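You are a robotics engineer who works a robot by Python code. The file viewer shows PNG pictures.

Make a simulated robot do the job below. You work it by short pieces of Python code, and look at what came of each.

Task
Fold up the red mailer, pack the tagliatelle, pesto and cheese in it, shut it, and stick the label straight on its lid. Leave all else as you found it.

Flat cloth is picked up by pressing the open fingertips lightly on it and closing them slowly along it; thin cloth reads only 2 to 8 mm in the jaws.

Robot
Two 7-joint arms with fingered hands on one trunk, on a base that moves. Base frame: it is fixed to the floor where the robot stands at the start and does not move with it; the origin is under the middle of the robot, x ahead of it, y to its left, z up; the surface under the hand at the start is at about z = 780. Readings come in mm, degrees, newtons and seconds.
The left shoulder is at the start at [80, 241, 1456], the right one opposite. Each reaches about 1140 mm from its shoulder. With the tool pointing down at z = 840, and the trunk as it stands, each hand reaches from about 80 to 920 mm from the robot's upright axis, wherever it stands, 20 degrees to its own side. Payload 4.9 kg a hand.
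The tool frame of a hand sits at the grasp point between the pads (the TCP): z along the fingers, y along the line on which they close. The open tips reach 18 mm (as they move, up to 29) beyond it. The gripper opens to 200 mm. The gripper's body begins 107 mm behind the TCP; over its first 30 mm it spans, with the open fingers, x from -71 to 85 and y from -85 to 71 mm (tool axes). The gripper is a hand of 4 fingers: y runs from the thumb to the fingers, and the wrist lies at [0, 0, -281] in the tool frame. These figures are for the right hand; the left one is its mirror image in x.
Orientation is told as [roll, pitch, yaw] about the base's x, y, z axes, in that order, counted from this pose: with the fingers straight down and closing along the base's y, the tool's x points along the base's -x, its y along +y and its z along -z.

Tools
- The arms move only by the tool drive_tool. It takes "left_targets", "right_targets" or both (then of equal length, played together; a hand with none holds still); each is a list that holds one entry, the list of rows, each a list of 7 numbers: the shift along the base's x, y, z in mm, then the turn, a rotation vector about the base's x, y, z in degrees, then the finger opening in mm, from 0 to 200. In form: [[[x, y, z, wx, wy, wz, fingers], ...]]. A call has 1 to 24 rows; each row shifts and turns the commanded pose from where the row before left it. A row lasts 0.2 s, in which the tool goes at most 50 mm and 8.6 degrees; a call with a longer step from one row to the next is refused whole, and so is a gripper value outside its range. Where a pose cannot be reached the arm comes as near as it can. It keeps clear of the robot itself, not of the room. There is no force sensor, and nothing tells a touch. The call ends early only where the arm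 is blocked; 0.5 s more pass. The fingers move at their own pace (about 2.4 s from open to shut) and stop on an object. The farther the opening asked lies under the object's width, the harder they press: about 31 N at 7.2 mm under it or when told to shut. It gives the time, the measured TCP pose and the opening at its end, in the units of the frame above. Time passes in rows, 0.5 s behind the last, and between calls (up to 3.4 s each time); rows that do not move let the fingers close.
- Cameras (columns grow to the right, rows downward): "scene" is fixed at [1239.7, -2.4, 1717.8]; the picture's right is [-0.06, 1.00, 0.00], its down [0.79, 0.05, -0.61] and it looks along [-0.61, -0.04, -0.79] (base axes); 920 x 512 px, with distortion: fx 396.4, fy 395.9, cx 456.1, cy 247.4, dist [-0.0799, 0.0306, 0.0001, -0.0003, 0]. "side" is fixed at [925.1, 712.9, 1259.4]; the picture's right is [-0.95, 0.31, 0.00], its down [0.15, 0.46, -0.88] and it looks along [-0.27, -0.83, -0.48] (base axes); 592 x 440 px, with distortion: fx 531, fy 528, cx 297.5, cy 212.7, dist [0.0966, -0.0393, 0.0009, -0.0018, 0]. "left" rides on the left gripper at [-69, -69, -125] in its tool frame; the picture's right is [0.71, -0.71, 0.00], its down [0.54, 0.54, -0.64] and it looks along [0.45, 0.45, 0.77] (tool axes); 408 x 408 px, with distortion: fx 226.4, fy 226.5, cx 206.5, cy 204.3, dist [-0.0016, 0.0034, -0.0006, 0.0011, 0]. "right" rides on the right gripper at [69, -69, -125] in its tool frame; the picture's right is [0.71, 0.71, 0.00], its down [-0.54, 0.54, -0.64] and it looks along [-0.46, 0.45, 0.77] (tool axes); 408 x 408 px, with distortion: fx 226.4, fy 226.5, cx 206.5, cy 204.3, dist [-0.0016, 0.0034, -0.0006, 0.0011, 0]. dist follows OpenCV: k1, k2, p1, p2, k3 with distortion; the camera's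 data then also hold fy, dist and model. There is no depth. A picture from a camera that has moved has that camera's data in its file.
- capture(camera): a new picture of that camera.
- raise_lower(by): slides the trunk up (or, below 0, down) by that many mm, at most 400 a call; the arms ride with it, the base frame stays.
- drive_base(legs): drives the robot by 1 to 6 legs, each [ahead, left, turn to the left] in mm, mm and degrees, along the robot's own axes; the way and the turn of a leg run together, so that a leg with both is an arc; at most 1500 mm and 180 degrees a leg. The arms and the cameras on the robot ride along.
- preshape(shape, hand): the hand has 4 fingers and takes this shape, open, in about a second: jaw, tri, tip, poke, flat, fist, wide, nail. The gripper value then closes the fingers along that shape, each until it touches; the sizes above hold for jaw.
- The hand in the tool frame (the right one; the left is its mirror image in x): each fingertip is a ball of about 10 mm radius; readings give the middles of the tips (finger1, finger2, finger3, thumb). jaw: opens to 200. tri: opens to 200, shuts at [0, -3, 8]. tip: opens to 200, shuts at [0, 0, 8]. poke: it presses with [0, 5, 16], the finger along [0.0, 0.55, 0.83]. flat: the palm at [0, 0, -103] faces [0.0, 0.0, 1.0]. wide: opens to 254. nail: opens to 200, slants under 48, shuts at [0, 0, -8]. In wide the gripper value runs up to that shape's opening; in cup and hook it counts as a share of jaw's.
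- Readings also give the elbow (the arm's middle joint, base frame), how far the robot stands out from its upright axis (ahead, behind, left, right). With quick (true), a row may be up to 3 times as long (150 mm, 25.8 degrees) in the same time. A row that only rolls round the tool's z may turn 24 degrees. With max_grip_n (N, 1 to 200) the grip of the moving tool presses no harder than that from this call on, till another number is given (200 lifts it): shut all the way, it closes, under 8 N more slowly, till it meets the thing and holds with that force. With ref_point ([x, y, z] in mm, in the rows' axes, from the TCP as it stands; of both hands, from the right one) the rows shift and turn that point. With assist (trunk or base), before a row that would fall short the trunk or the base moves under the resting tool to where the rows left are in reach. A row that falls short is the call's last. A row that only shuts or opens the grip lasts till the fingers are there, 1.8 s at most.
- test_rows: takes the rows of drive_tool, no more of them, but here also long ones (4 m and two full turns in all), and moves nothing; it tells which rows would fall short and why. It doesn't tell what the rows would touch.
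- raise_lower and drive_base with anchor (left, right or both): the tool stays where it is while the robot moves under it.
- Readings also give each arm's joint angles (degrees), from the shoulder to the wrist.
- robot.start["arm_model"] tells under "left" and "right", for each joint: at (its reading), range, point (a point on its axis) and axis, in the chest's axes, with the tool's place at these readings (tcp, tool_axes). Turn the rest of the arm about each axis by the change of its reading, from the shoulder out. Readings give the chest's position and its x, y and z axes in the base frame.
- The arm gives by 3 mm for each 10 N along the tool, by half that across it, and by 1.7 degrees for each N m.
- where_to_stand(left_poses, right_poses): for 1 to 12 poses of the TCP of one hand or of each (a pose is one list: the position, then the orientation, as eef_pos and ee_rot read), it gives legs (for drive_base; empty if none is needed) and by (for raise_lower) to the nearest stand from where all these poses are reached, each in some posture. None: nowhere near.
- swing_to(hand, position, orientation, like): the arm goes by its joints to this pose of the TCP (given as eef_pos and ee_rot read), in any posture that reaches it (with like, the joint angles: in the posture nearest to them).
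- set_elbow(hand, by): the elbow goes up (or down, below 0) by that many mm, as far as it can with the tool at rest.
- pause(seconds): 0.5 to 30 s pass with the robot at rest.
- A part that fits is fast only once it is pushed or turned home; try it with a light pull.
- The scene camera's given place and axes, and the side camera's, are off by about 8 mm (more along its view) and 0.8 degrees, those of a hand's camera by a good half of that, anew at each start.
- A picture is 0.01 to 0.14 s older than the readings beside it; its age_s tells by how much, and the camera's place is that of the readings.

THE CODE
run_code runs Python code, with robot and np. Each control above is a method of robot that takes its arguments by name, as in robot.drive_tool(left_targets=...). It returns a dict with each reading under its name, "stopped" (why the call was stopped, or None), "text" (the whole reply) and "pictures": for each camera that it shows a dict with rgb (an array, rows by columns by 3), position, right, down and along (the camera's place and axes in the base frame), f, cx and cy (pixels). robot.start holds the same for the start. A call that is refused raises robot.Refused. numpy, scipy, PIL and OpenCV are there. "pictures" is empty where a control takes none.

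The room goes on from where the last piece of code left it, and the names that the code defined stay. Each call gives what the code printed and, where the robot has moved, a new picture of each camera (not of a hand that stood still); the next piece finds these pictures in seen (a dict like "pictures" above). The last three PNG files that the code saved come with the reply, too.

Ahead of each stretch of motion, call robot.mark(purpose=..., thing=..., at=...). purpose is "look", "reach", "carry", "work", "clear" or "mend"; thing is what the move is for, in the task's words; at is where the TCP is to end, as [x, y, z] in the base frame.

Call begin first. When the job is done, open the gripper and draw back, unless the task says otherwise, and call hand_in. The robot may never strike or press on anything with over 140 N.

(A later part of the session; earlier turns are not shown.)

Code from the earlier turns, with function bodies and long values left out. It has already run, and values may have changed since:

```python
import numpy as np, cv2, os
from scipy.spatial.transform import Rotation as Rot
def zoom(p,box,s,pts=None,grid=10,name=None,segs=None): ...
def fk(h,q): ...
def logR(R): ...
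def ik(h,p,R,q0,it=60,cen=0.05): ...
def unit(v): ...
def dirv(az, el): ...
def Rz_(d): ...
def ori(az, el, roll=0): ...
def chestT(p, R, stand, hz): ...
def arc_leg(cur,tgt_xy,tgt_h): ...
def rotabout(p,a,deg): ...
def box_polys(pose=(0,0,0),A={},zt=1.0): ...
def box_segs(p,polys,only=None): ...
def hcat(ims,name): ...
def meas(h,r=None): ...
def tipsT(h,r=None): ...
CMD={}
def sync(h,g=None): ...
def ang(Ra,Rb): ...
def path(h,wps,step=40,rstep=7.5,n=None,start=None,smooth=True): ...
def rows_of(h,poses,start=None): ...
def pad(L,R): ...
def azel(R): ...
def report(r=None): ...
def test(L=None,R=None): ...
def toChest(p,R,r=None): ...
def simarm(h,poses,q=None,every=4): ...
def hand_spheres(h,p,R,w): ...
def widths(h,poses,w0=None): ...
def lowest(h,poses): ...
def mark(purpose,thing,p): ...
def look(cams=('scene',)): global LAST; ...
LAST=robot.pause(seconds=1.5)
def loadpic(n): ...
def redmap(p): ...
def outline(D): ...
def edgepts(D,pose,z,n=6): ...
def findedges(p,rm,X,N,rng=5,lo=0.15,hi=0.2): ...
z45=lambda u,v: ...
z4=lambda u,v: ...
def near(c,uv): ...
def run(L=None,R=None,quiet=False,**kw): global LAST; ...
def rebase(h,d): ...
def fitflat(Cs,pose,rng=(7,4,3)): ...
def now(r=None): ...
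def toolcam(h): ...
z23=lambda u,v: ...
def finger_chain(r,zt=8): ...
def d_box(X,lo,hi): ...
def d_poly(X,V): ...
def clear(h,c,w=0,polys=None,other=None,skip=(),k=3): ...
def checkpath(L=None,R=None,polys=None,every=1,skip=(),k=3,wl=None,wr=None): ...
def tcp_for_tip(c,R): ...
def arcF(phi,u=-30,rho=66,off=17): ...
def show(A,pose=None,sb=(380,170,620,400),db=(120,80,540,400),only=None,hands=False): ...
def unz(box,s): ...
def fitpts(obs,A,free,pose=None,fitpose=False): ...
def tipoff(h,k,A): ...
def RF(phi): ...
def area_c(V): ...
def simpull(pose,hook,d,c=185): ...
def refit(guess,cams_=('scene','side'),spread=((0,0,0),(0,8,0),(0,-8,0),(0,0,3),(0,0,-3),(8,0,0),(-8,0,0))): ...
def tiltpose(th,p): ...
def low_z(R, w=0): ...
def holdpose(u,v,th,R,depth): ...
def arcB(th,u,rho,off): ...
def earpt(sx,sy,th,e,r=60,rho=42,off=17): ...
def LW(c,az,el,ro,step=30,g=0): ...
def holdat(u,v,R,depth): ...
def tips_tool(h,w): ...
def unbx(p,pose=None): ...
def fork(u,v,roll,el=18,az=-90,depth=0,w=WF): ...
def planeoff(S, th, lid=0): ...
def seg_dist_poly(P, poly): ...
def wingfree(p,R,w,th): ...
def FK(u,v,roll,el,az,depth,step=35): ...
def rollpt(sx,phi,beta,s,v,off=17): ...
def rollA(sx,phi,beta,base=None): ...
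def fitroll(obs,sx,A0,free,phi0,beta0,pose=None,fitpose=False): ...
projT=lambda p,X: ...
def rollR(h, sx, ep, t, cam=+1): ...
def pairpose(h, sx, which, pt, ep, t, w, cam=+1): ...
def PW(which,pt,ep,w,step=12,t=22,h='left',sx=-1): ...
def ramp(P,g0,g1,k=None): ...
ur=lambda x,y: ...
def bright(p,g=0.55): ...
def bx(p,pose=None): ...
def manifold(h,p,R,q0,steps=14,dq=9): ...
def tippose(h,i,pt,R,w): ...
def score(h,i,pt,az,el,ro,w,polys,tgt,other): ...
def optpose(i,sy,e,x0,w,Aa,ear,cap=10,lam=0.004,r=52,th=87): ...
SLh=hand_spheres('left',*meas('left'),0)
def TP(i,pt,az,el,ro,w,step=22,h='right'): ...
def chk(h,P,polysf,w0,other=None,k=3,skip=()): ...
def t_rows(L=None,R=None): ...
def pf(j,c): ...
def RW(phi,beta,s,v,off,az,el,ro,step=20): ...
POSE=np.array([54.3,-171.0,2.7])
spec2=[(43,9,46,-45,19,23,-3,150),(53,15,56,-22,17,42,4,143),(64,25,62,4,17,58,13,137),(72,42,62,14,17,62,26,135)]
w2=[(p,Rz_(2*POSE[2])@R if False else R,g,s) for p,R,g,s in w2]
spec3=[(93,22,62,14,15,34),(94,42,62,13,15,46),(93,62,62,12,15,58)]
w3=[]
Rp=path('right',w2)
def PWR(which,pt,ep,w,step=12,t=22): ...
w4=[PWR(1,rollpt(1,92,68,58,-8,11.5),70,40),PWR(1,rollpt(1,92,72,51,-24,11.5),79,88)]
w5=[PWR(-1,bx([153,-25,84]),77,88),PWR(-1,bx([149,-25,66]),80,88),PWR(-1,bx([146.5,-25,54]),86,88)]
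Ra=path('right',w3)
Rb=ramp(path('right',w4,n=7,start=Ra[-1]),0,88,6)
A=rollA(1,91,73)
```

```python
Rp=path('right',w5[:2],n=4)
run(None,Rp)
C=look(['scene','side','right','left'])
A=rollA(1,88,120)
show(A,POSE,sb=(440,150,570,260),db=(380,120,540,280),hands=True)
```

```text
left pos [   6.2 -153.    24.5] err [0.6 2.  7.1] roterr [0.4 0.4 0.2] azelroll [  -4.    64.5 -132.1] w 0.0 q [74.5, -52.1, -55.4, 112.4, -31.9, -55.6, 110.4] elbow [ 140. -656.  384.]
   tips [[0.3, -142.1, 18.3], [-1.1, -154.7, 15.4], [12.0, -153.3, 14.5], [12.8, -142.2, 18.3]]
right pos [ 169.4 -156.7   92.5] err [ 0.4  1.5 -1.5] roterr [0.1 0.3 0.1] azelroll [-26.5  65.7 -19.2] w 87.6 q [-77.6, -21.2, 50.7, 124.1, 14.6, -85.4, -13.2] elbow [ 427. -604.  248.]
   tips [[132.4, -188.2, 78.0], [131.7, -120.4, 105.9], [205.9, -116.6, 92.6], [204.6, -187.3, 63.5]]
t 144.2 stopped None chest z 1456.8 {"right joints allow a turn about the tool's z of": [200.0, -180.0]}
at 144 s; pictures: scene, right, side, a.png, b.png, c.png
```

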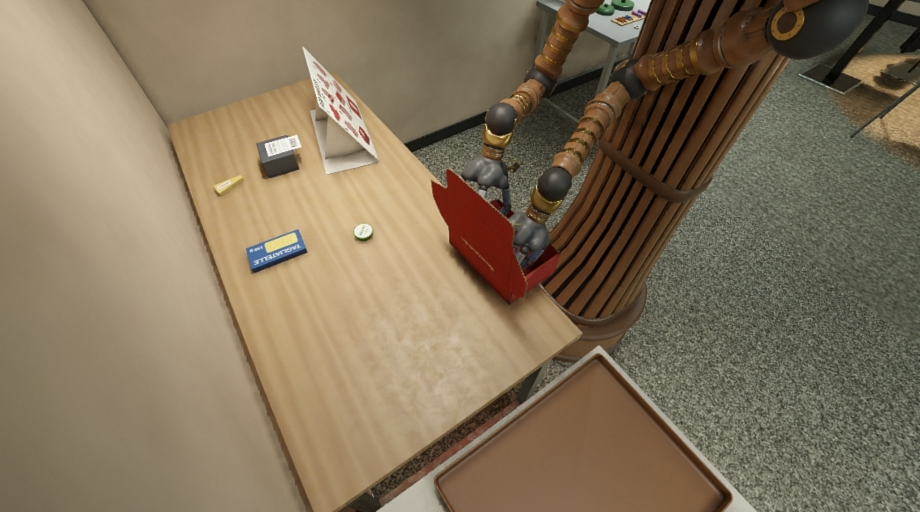

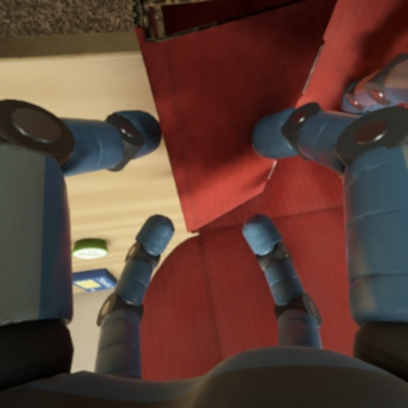

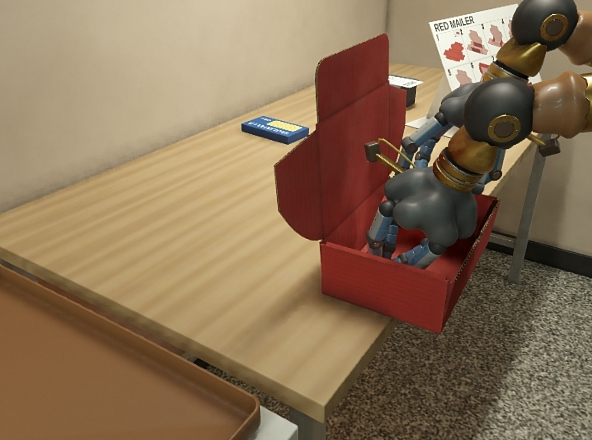

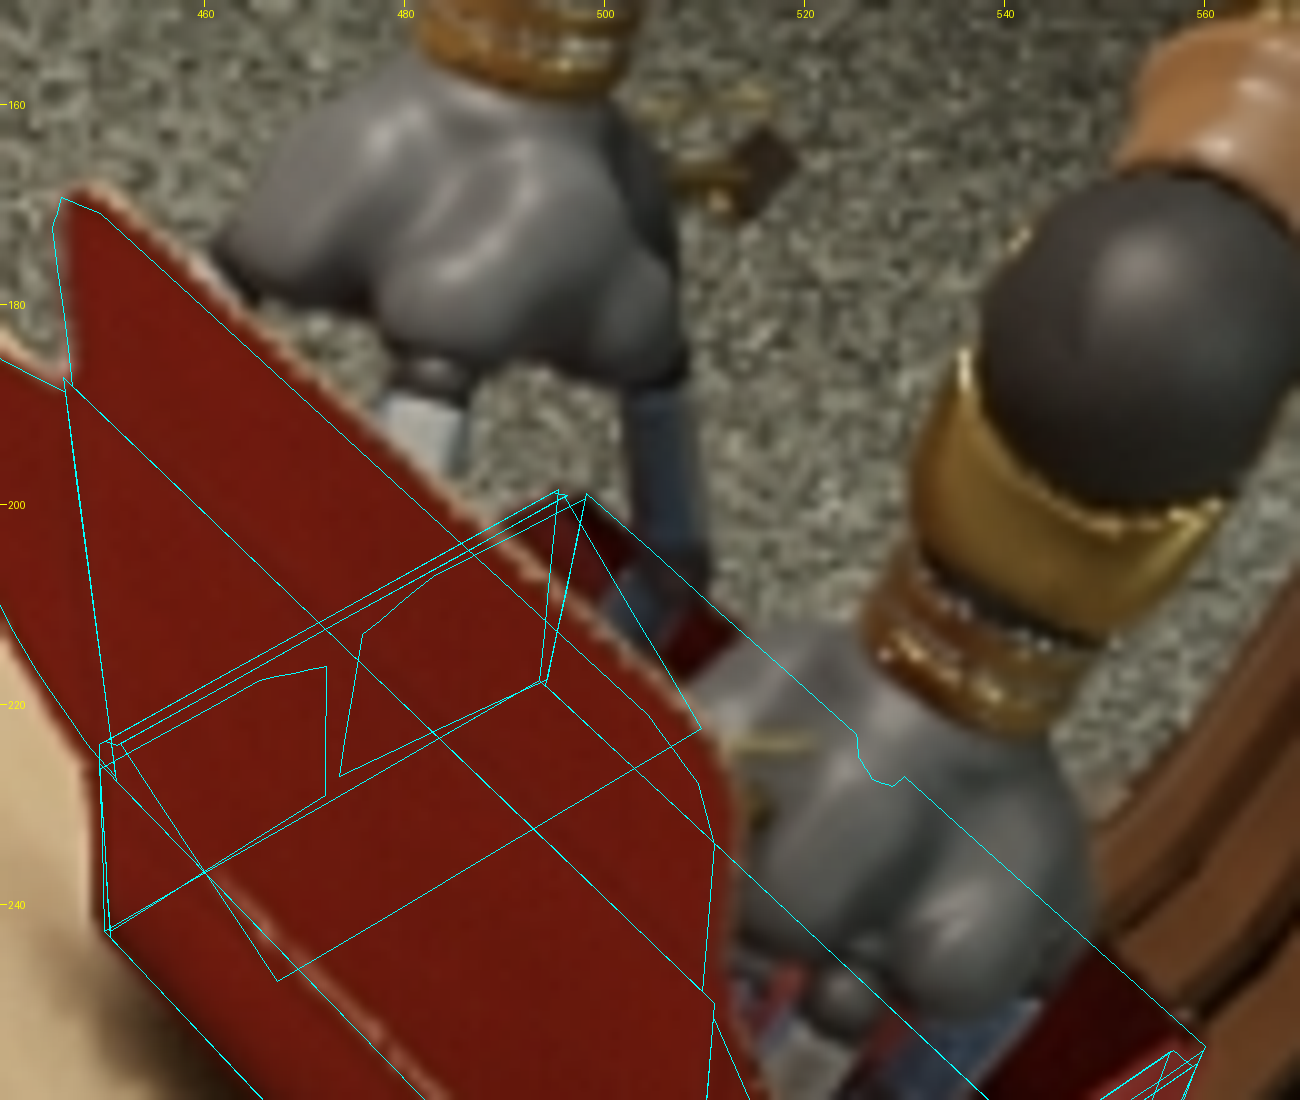

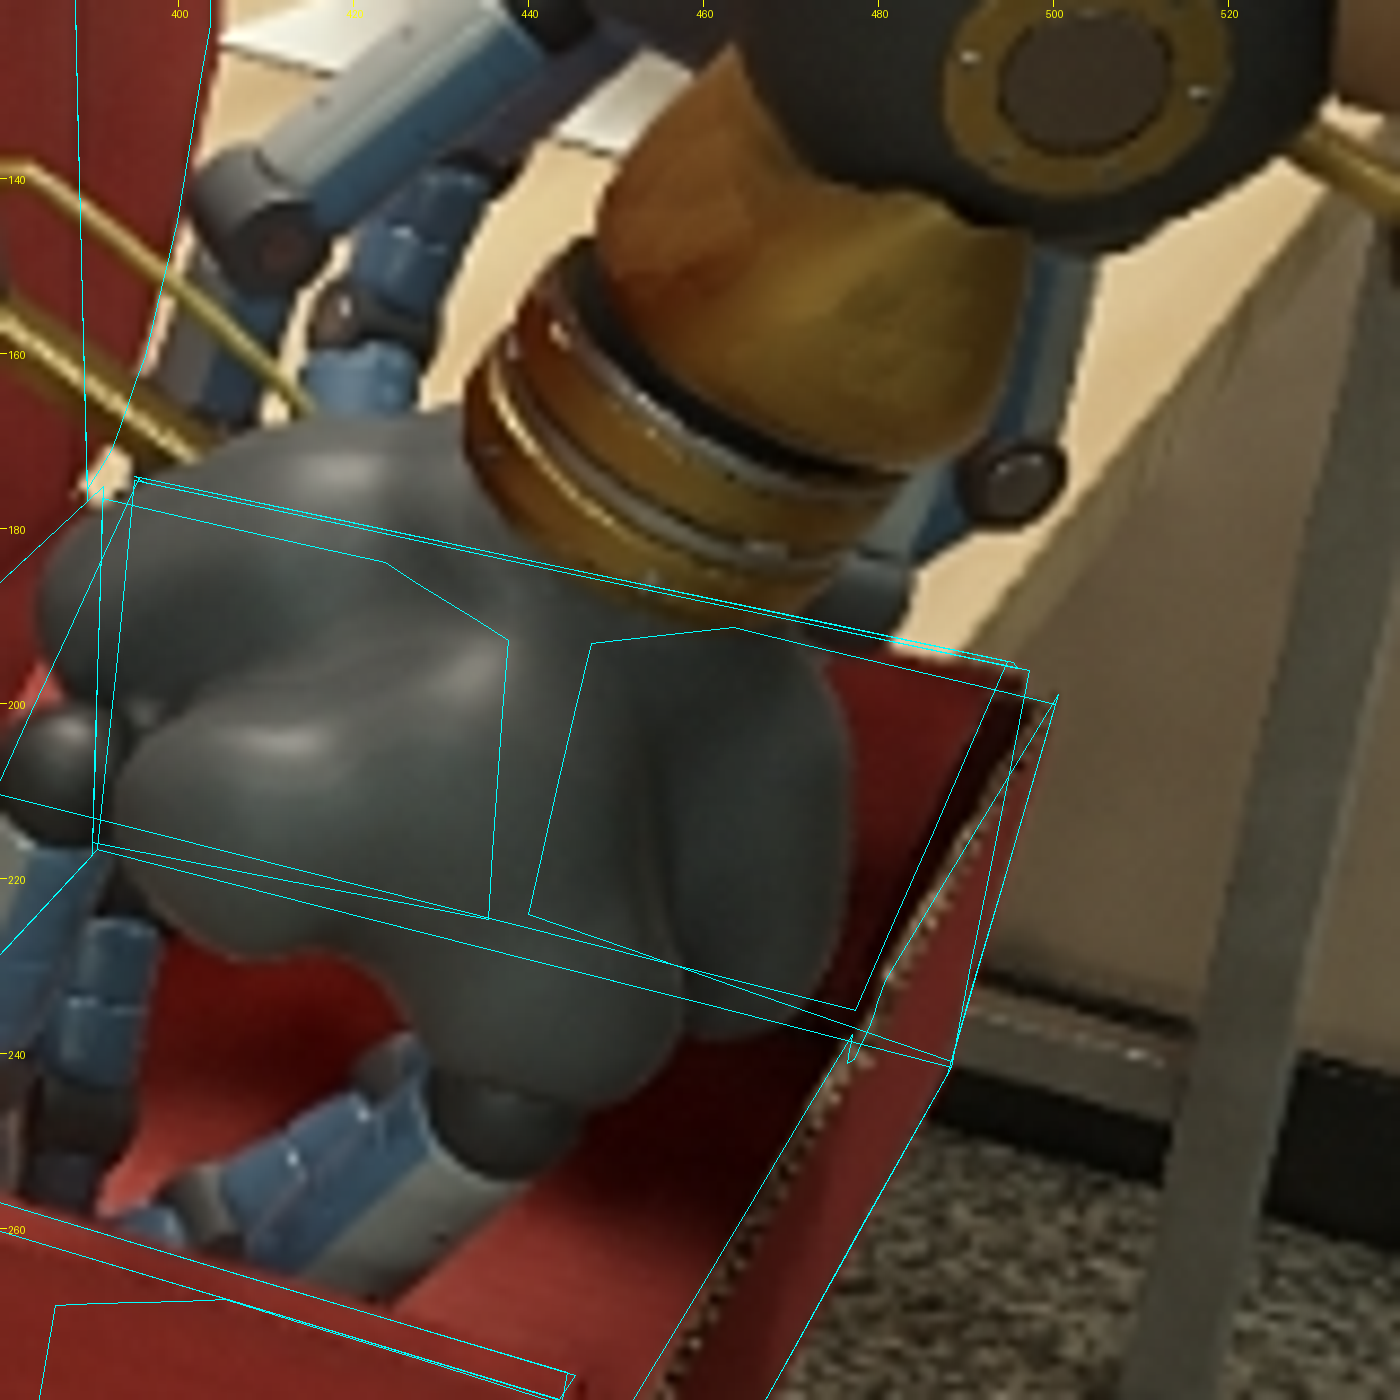

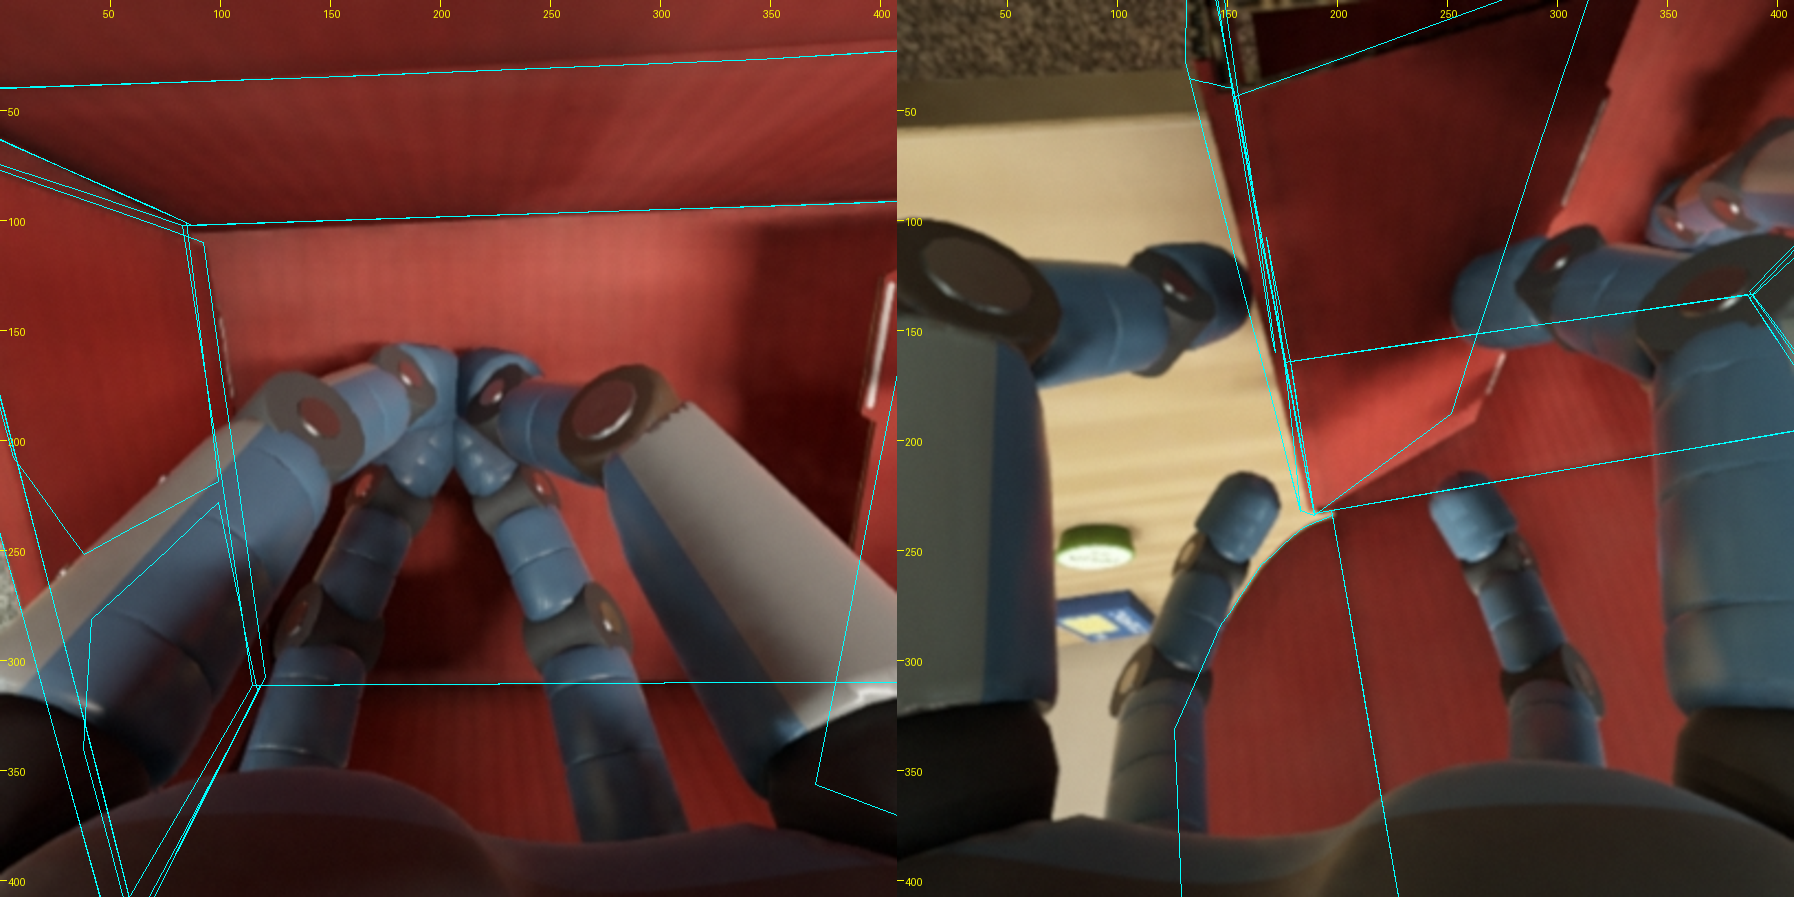

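```python
Rp=list(path('right',[PWR(-1,bx([147,-25,54]),86,88)],n=2))
N=12
for i in range(1,N+1):
    f=i/N; w=88+(22-88)*f
    vf=8-(w/2+10)/2**.5*np.cos(np.radians(22))
    p,R=pairpose('right',1,-1,bx([147-3.5*f,vf+2*(1-f),54-13*f]),86+4*f,22,w,-1)
    Rp.append((p,R,max(0,w-6-10*f)))
Rp+= [(p,R,0)]*3
print(unbx(p),len(Rp)); print(clear('right',(p,R),22,box_polys(POSE,rollA(1,90,180))[0],SLh,k=7))
mark('work','red mailer: right side wall',p)
run(None,Rp)
C=look(['scene','side','right','left'])
A=dict(rollA(1,90,180),eFR=90,eBR=90)
show(A,POSE,sb=(440,150,570,260),db=(380,120,540,280),hands=True)
```

```text
[128.7   5.   54. ] 17
[('iR', -1), ('R', 0), ('eFR', 0), ('eBR', 2), ('bR', 11), ('F', 26), ('base', 28)]
left pos [   6.6 -153.3   24.5] err [1.  1.7 7.1] roterr [ 0.4  0.2 -0.1] azelroll [  -3.3   64.6 -132.6] w 0.0 q [74.5, -52.2, -55.4, 112.4, -32.0, -55.7, 110.5] elbow [ 140. -657.  384.]
   tips [[0.7, -142.4, 18.3], [-0.7, -155.0, 15.4], [12.5, -153.7, 14.5], [13.2, -142.5, 18.3]]
right pos [ 177.9 -158.3   55.8] err [-4.6  1.6  1.8] roterr [0.5 1.  0.1] azelroll [ -5.1  67.5 -42.5] w 51.4 q [-81.1, -21.3, 48.2, 119.9, 4.4, -85.6, -11.5] elbow [ 425. -600.  248.]
   tips [[164.0, -166.2, 51.3], [165.3, -150.5, 54.7], [196.3, -143.1, 58.2], [199.4, -176.2, 46.7]]
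t 149.6 stopped None chest z 1456.0 {"right joints allow a turn about the tool's z of": [200.0, -180.0]}
at 150 s; pictures: scene, right, side, a.png, b.png, c.png
```

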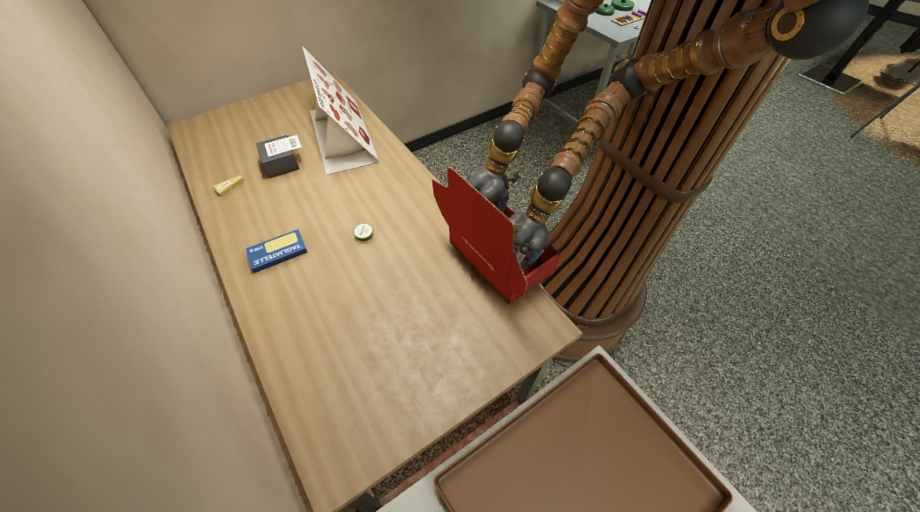

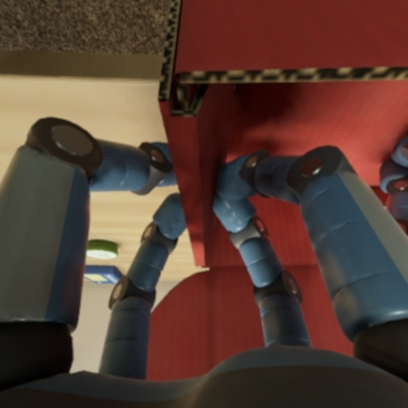

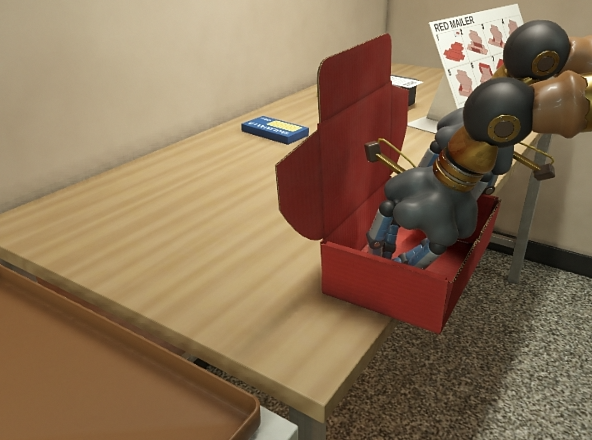

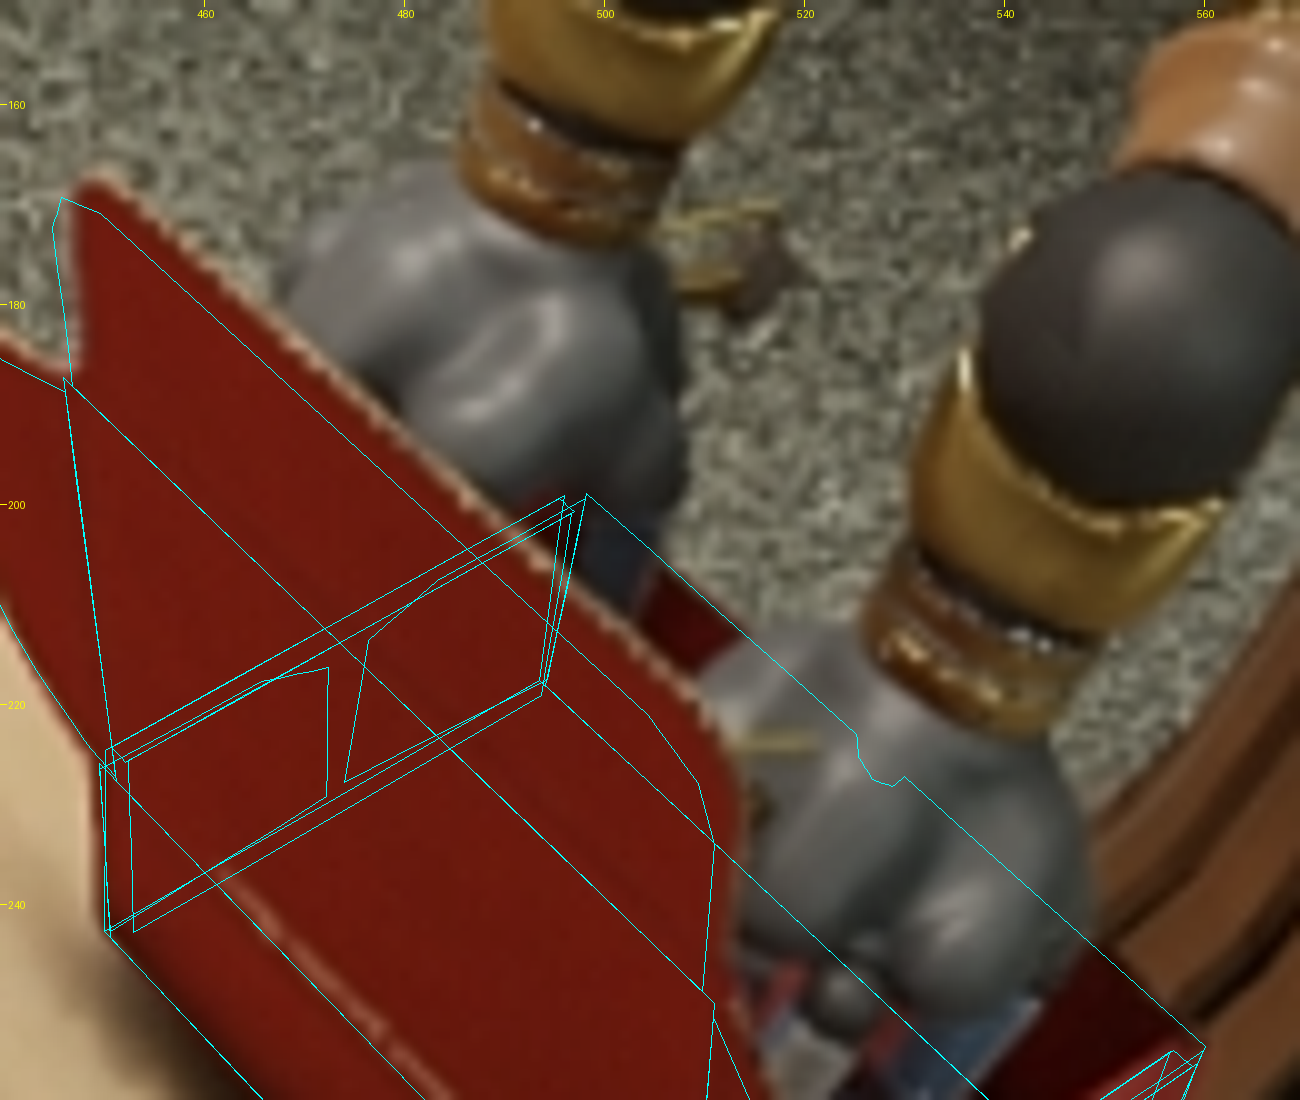

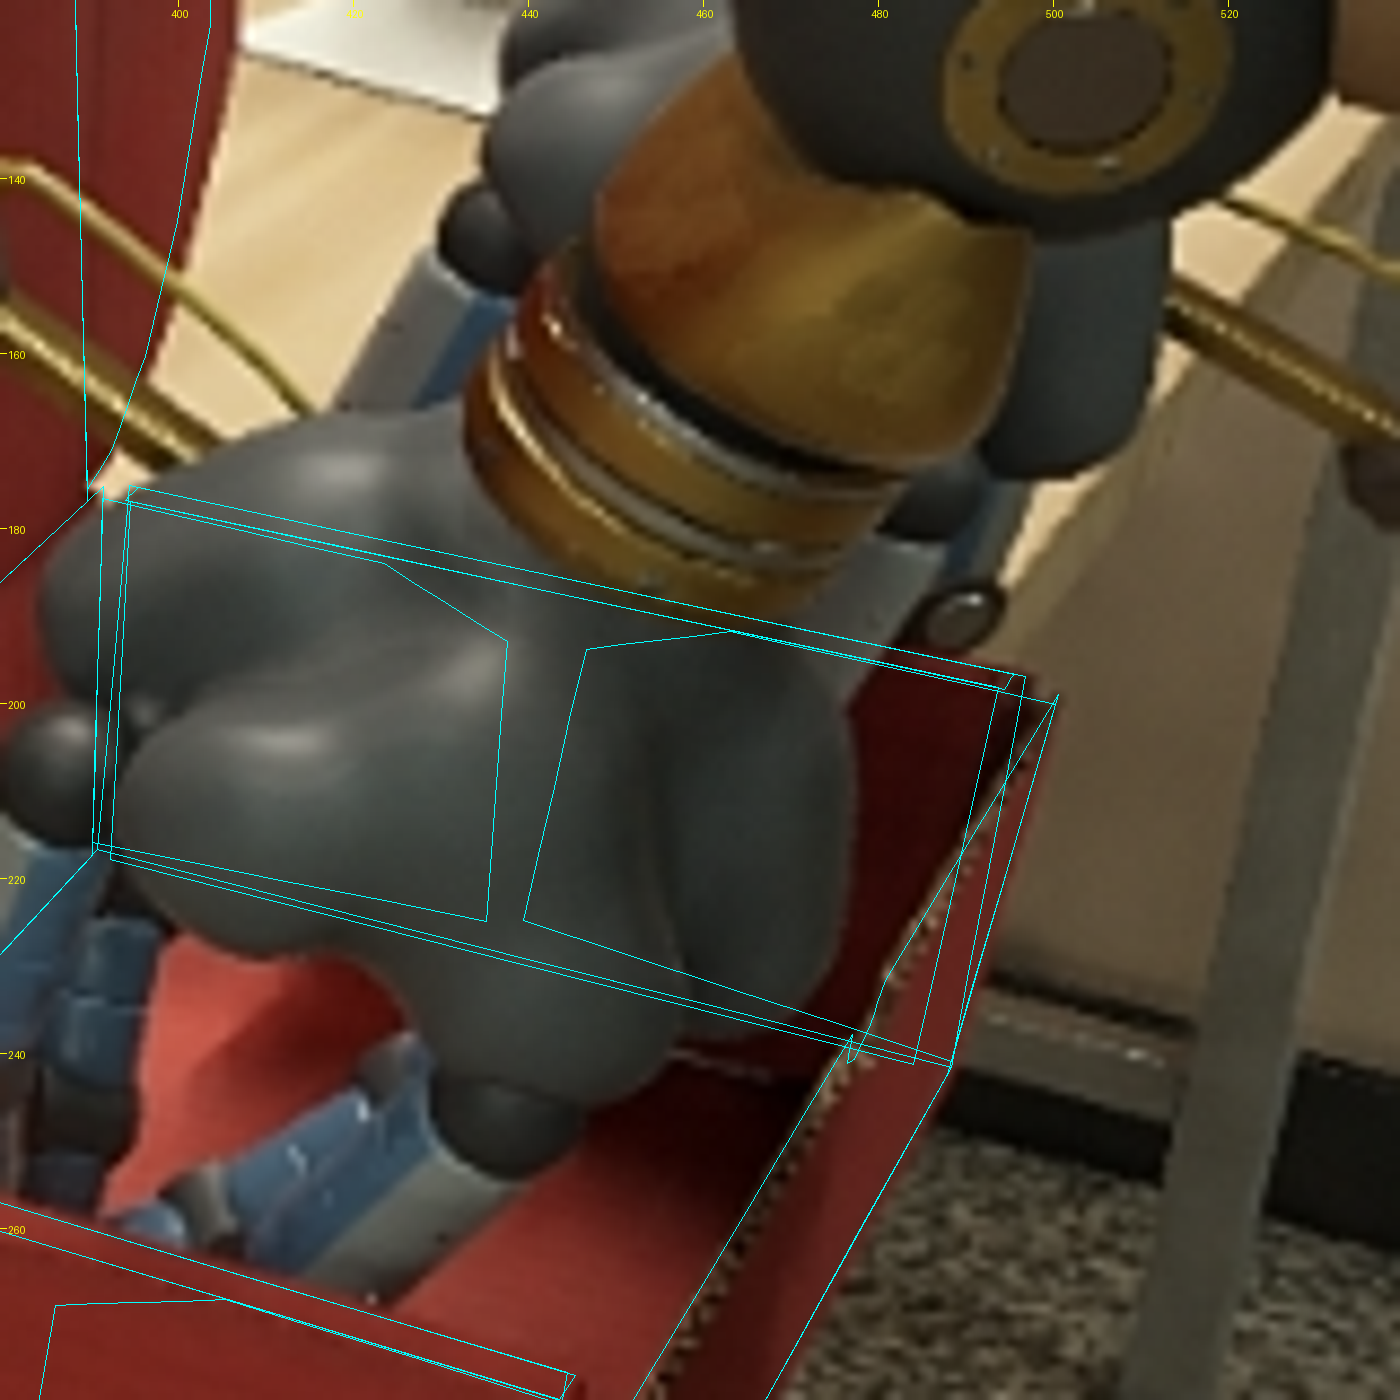

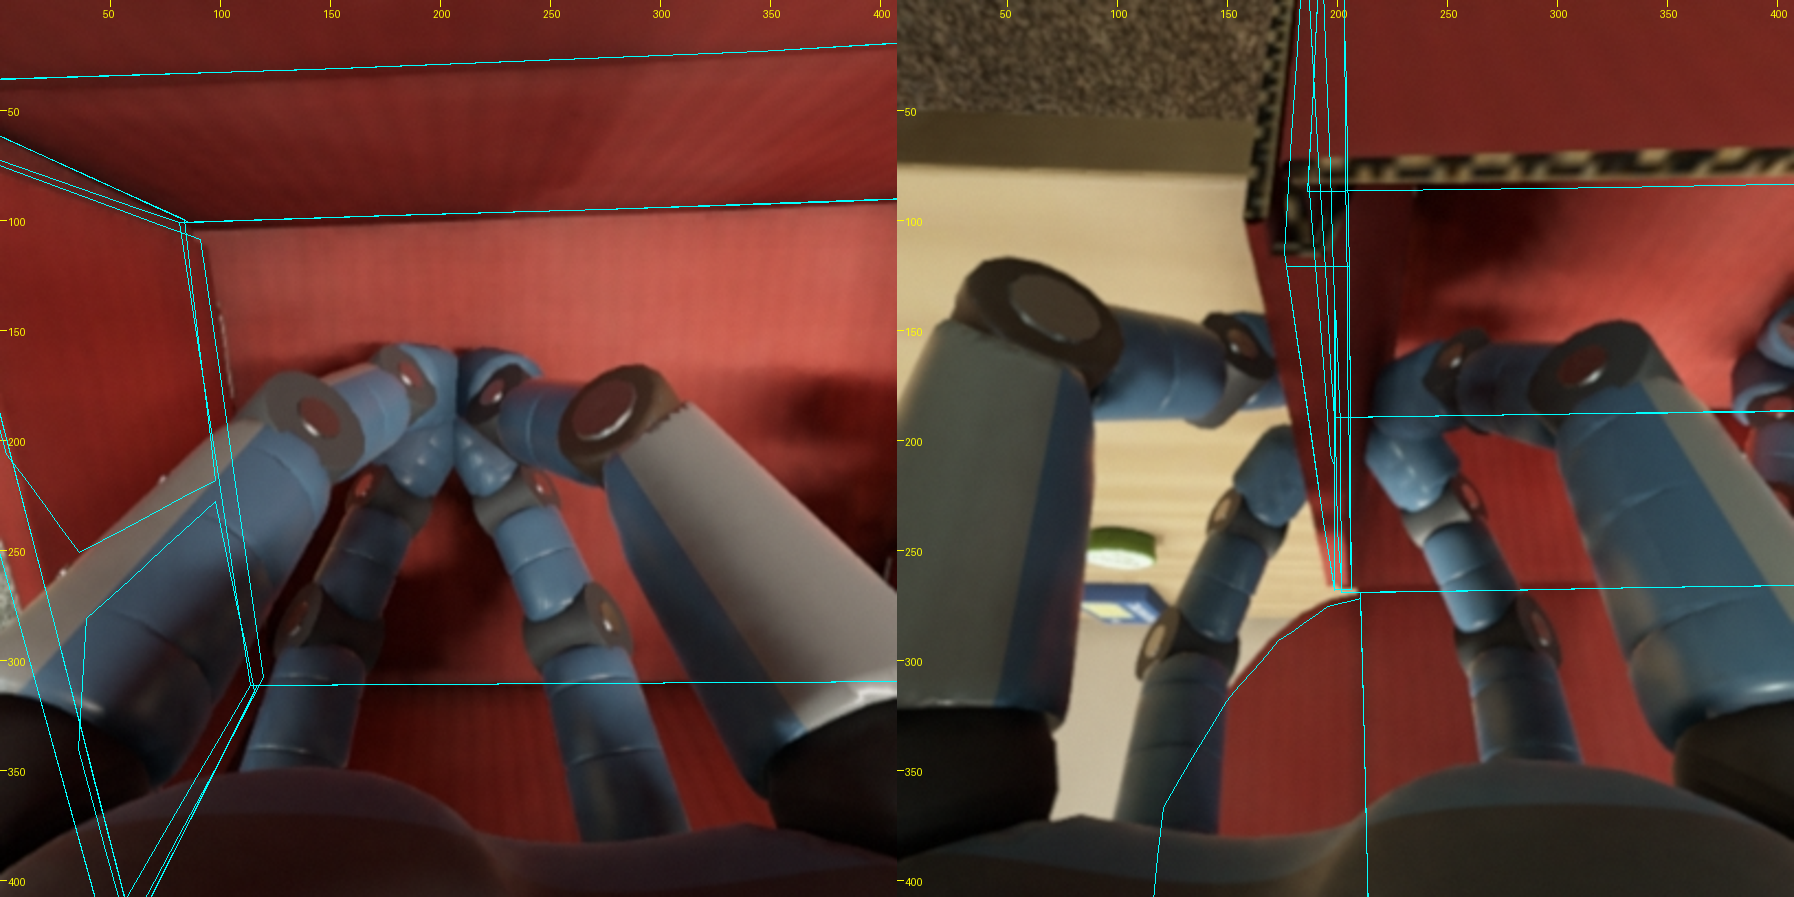

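```python
print(unbx(tipsT('right')).round(1), LAST['right_fingertips'])
slots=bx(np.array([[126,v,2.5] for v in(-63,-28,28,63)]))
a=zoom(bright(C['right'],0.45),(130,40,290,280),5,grid=10,pts=projT(C['right'],slots))
b=zoom(bright(C['left'],0.45),(328,130,408,370),5,grid=10,pts=projT(C['left'],slots))
hcat([a,b],'a.png')
zoom(bright(C['side'],0.45),(430,180,520,270),12,grid=10,pts=projT(C['side'],slots),name='b.png')
print(projT(C['left'],slots),projT(C['side'],slots))
```

```text
[[109.8  -0.3  51.3]
 [111.8  15.2  54.7]
 [143.1  21.1  58.2]
 [144.7 -12.1  46.7]] [[16.0, 4.1, 1.6], [3.5, 13.8, 4.4], [-23.5, -3.4, 2.9], [0.1, -29.4, 0.8]]
[[419.5 286.9]
 [429.1 247.8]
 [446.8 176.3]
 [459.8 124.8]] [[473.3 238.7]
 [452.3 233.4]
 [420.5 225.2]
 [401.6 220.4]]
at 150 s; pictures: a.png, b.png
```

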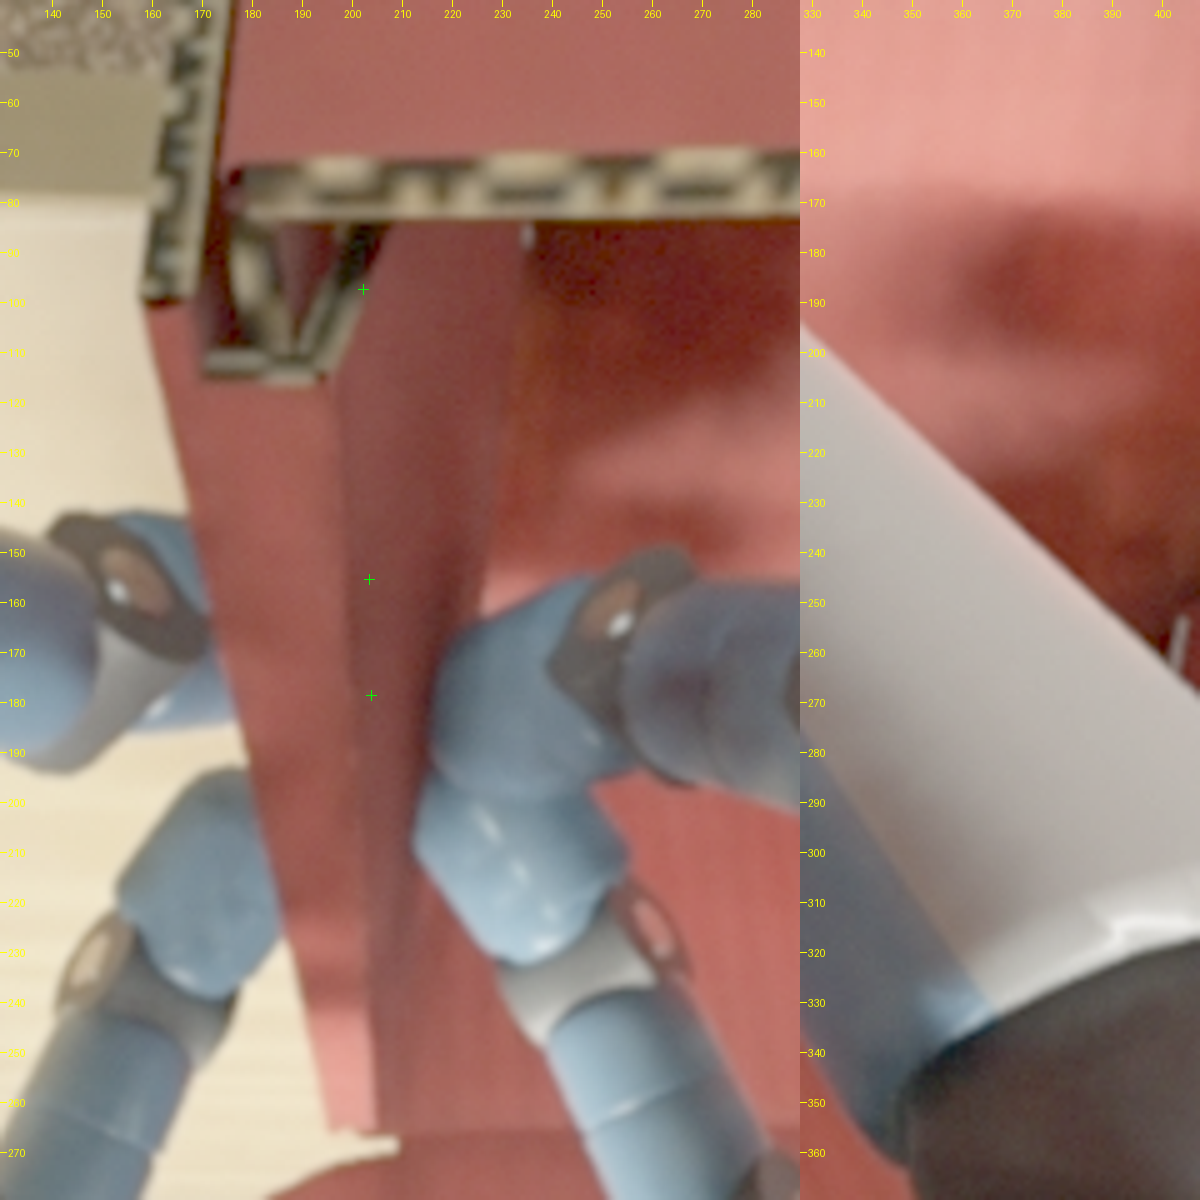

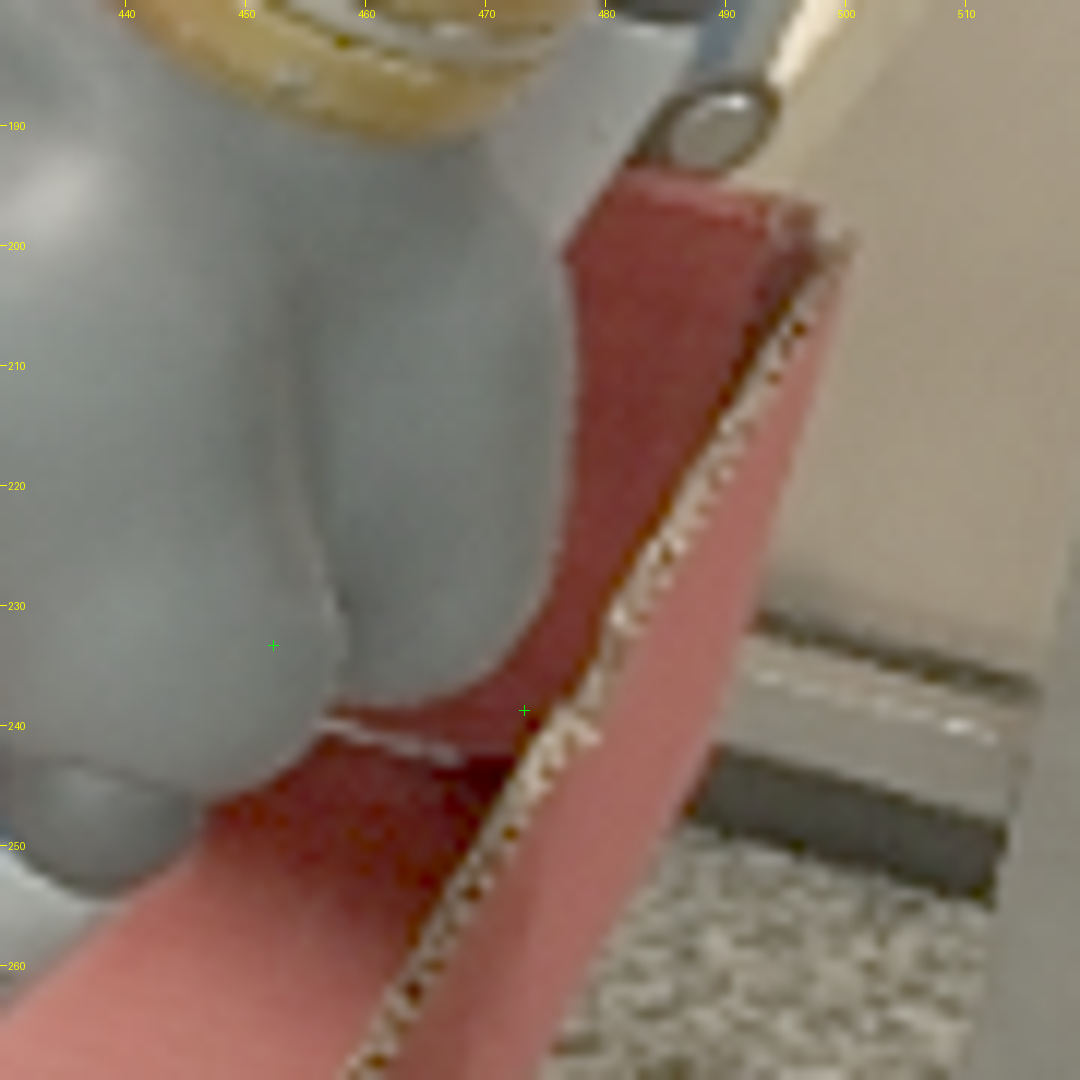

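```python
p0,R0,_=CMD['right']; piv=p0+R0[:,2]*3
def tipabout(p0,R0,piv,deg,d=(0,0,0)):
    Q=Rot.from_rotvec(np.radians(deg)*(Rz_(POSE[2])@[0,1,0])).as_matrix(); return (piv+Q@(p0-piv)+np.array(d,float),Q@R0,0)
Rp=[tipabout(p0,R0,piv,10*f,(0,0,4*f)) for f in(.25,.5,.75,1)]
print(clear('right',Rp[-1],30,box_polys(POSE,A)[0],SLh,k=7)); print(azel(Rp[-1][1]))
mark('work','red mailer: right side wall tabs',Rp[-1][0])
run(None,Rp)
C=look(['scene','side','right','left'])
def tabview():
    print(unbx(tipsT('right')).round(1))
    a=zoom(bright(C['right'],0.45),(130,40,290,280),4,grid=10,pts=projT(C['right'],slots))
    b=zoom(bright(C['left'],0.45),(328,130,408,370),4,grid=10,pts=projT(C['left'],slots))
    c=zoom(bright(C['side'],0.45),(440,180,520,276),10,grid=10,pts=projT(C['side'],slots))
    hcat([a,b,c],'a.png')
tabview()
```

```text
[('R', 0), ('iR', 2), ('eFR', 3), ('eBR', 5), ('bR', 7), ('F', 28), ('base', 30)]
[-26.   65.9 -19.8]
left pos [   9.  -152.9   24. ] err [3.4 2.1 6.6] roterr [-8.  -1.2 51.5] azelroll [ -62.8   72.1 -124.2] w 0.0 q [74.5, -52.2, -55.4, 112.4, -32.0, -55.8, 110.4] elbow [ 140. -657.  384.]
   tips [[-2.6, -151.6, 16.6], [6.6, -160.6, 15.5], [13.8, -149.7, 14.0], [5.3, -141.8, 16.2]]
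right pos [ 183.2 -157.8   57.5] err [ 0.2  2.2 -0.4] roterr [29.1 -8.2 42.7] azelroll [-37.1  44.8 -58.2] w 43.3 q [-77.7, -24.1, 49.1, 120.4, 14.8, -79.5, -12.0] elbow [ 448. -612.  260.]
   tips [[183.4, -165.8, 49.0], [174.1, -160.0, 57.8], [188.8, -141.9, 63.9], [205.0, -152.5, 48.6]]
t 151.0 stopped None chest z 1456.5 {"right joints allow a turn about the tool's z of": [200.0, -190.0]}
[[129.2  -0.8  49. ]
 [120.2   5.4  57.8]
 [135.8  22.7  63.9]
 [151.4  11.4  48.6]]
at 151 s; pictures: scene, right, side, a.png
```

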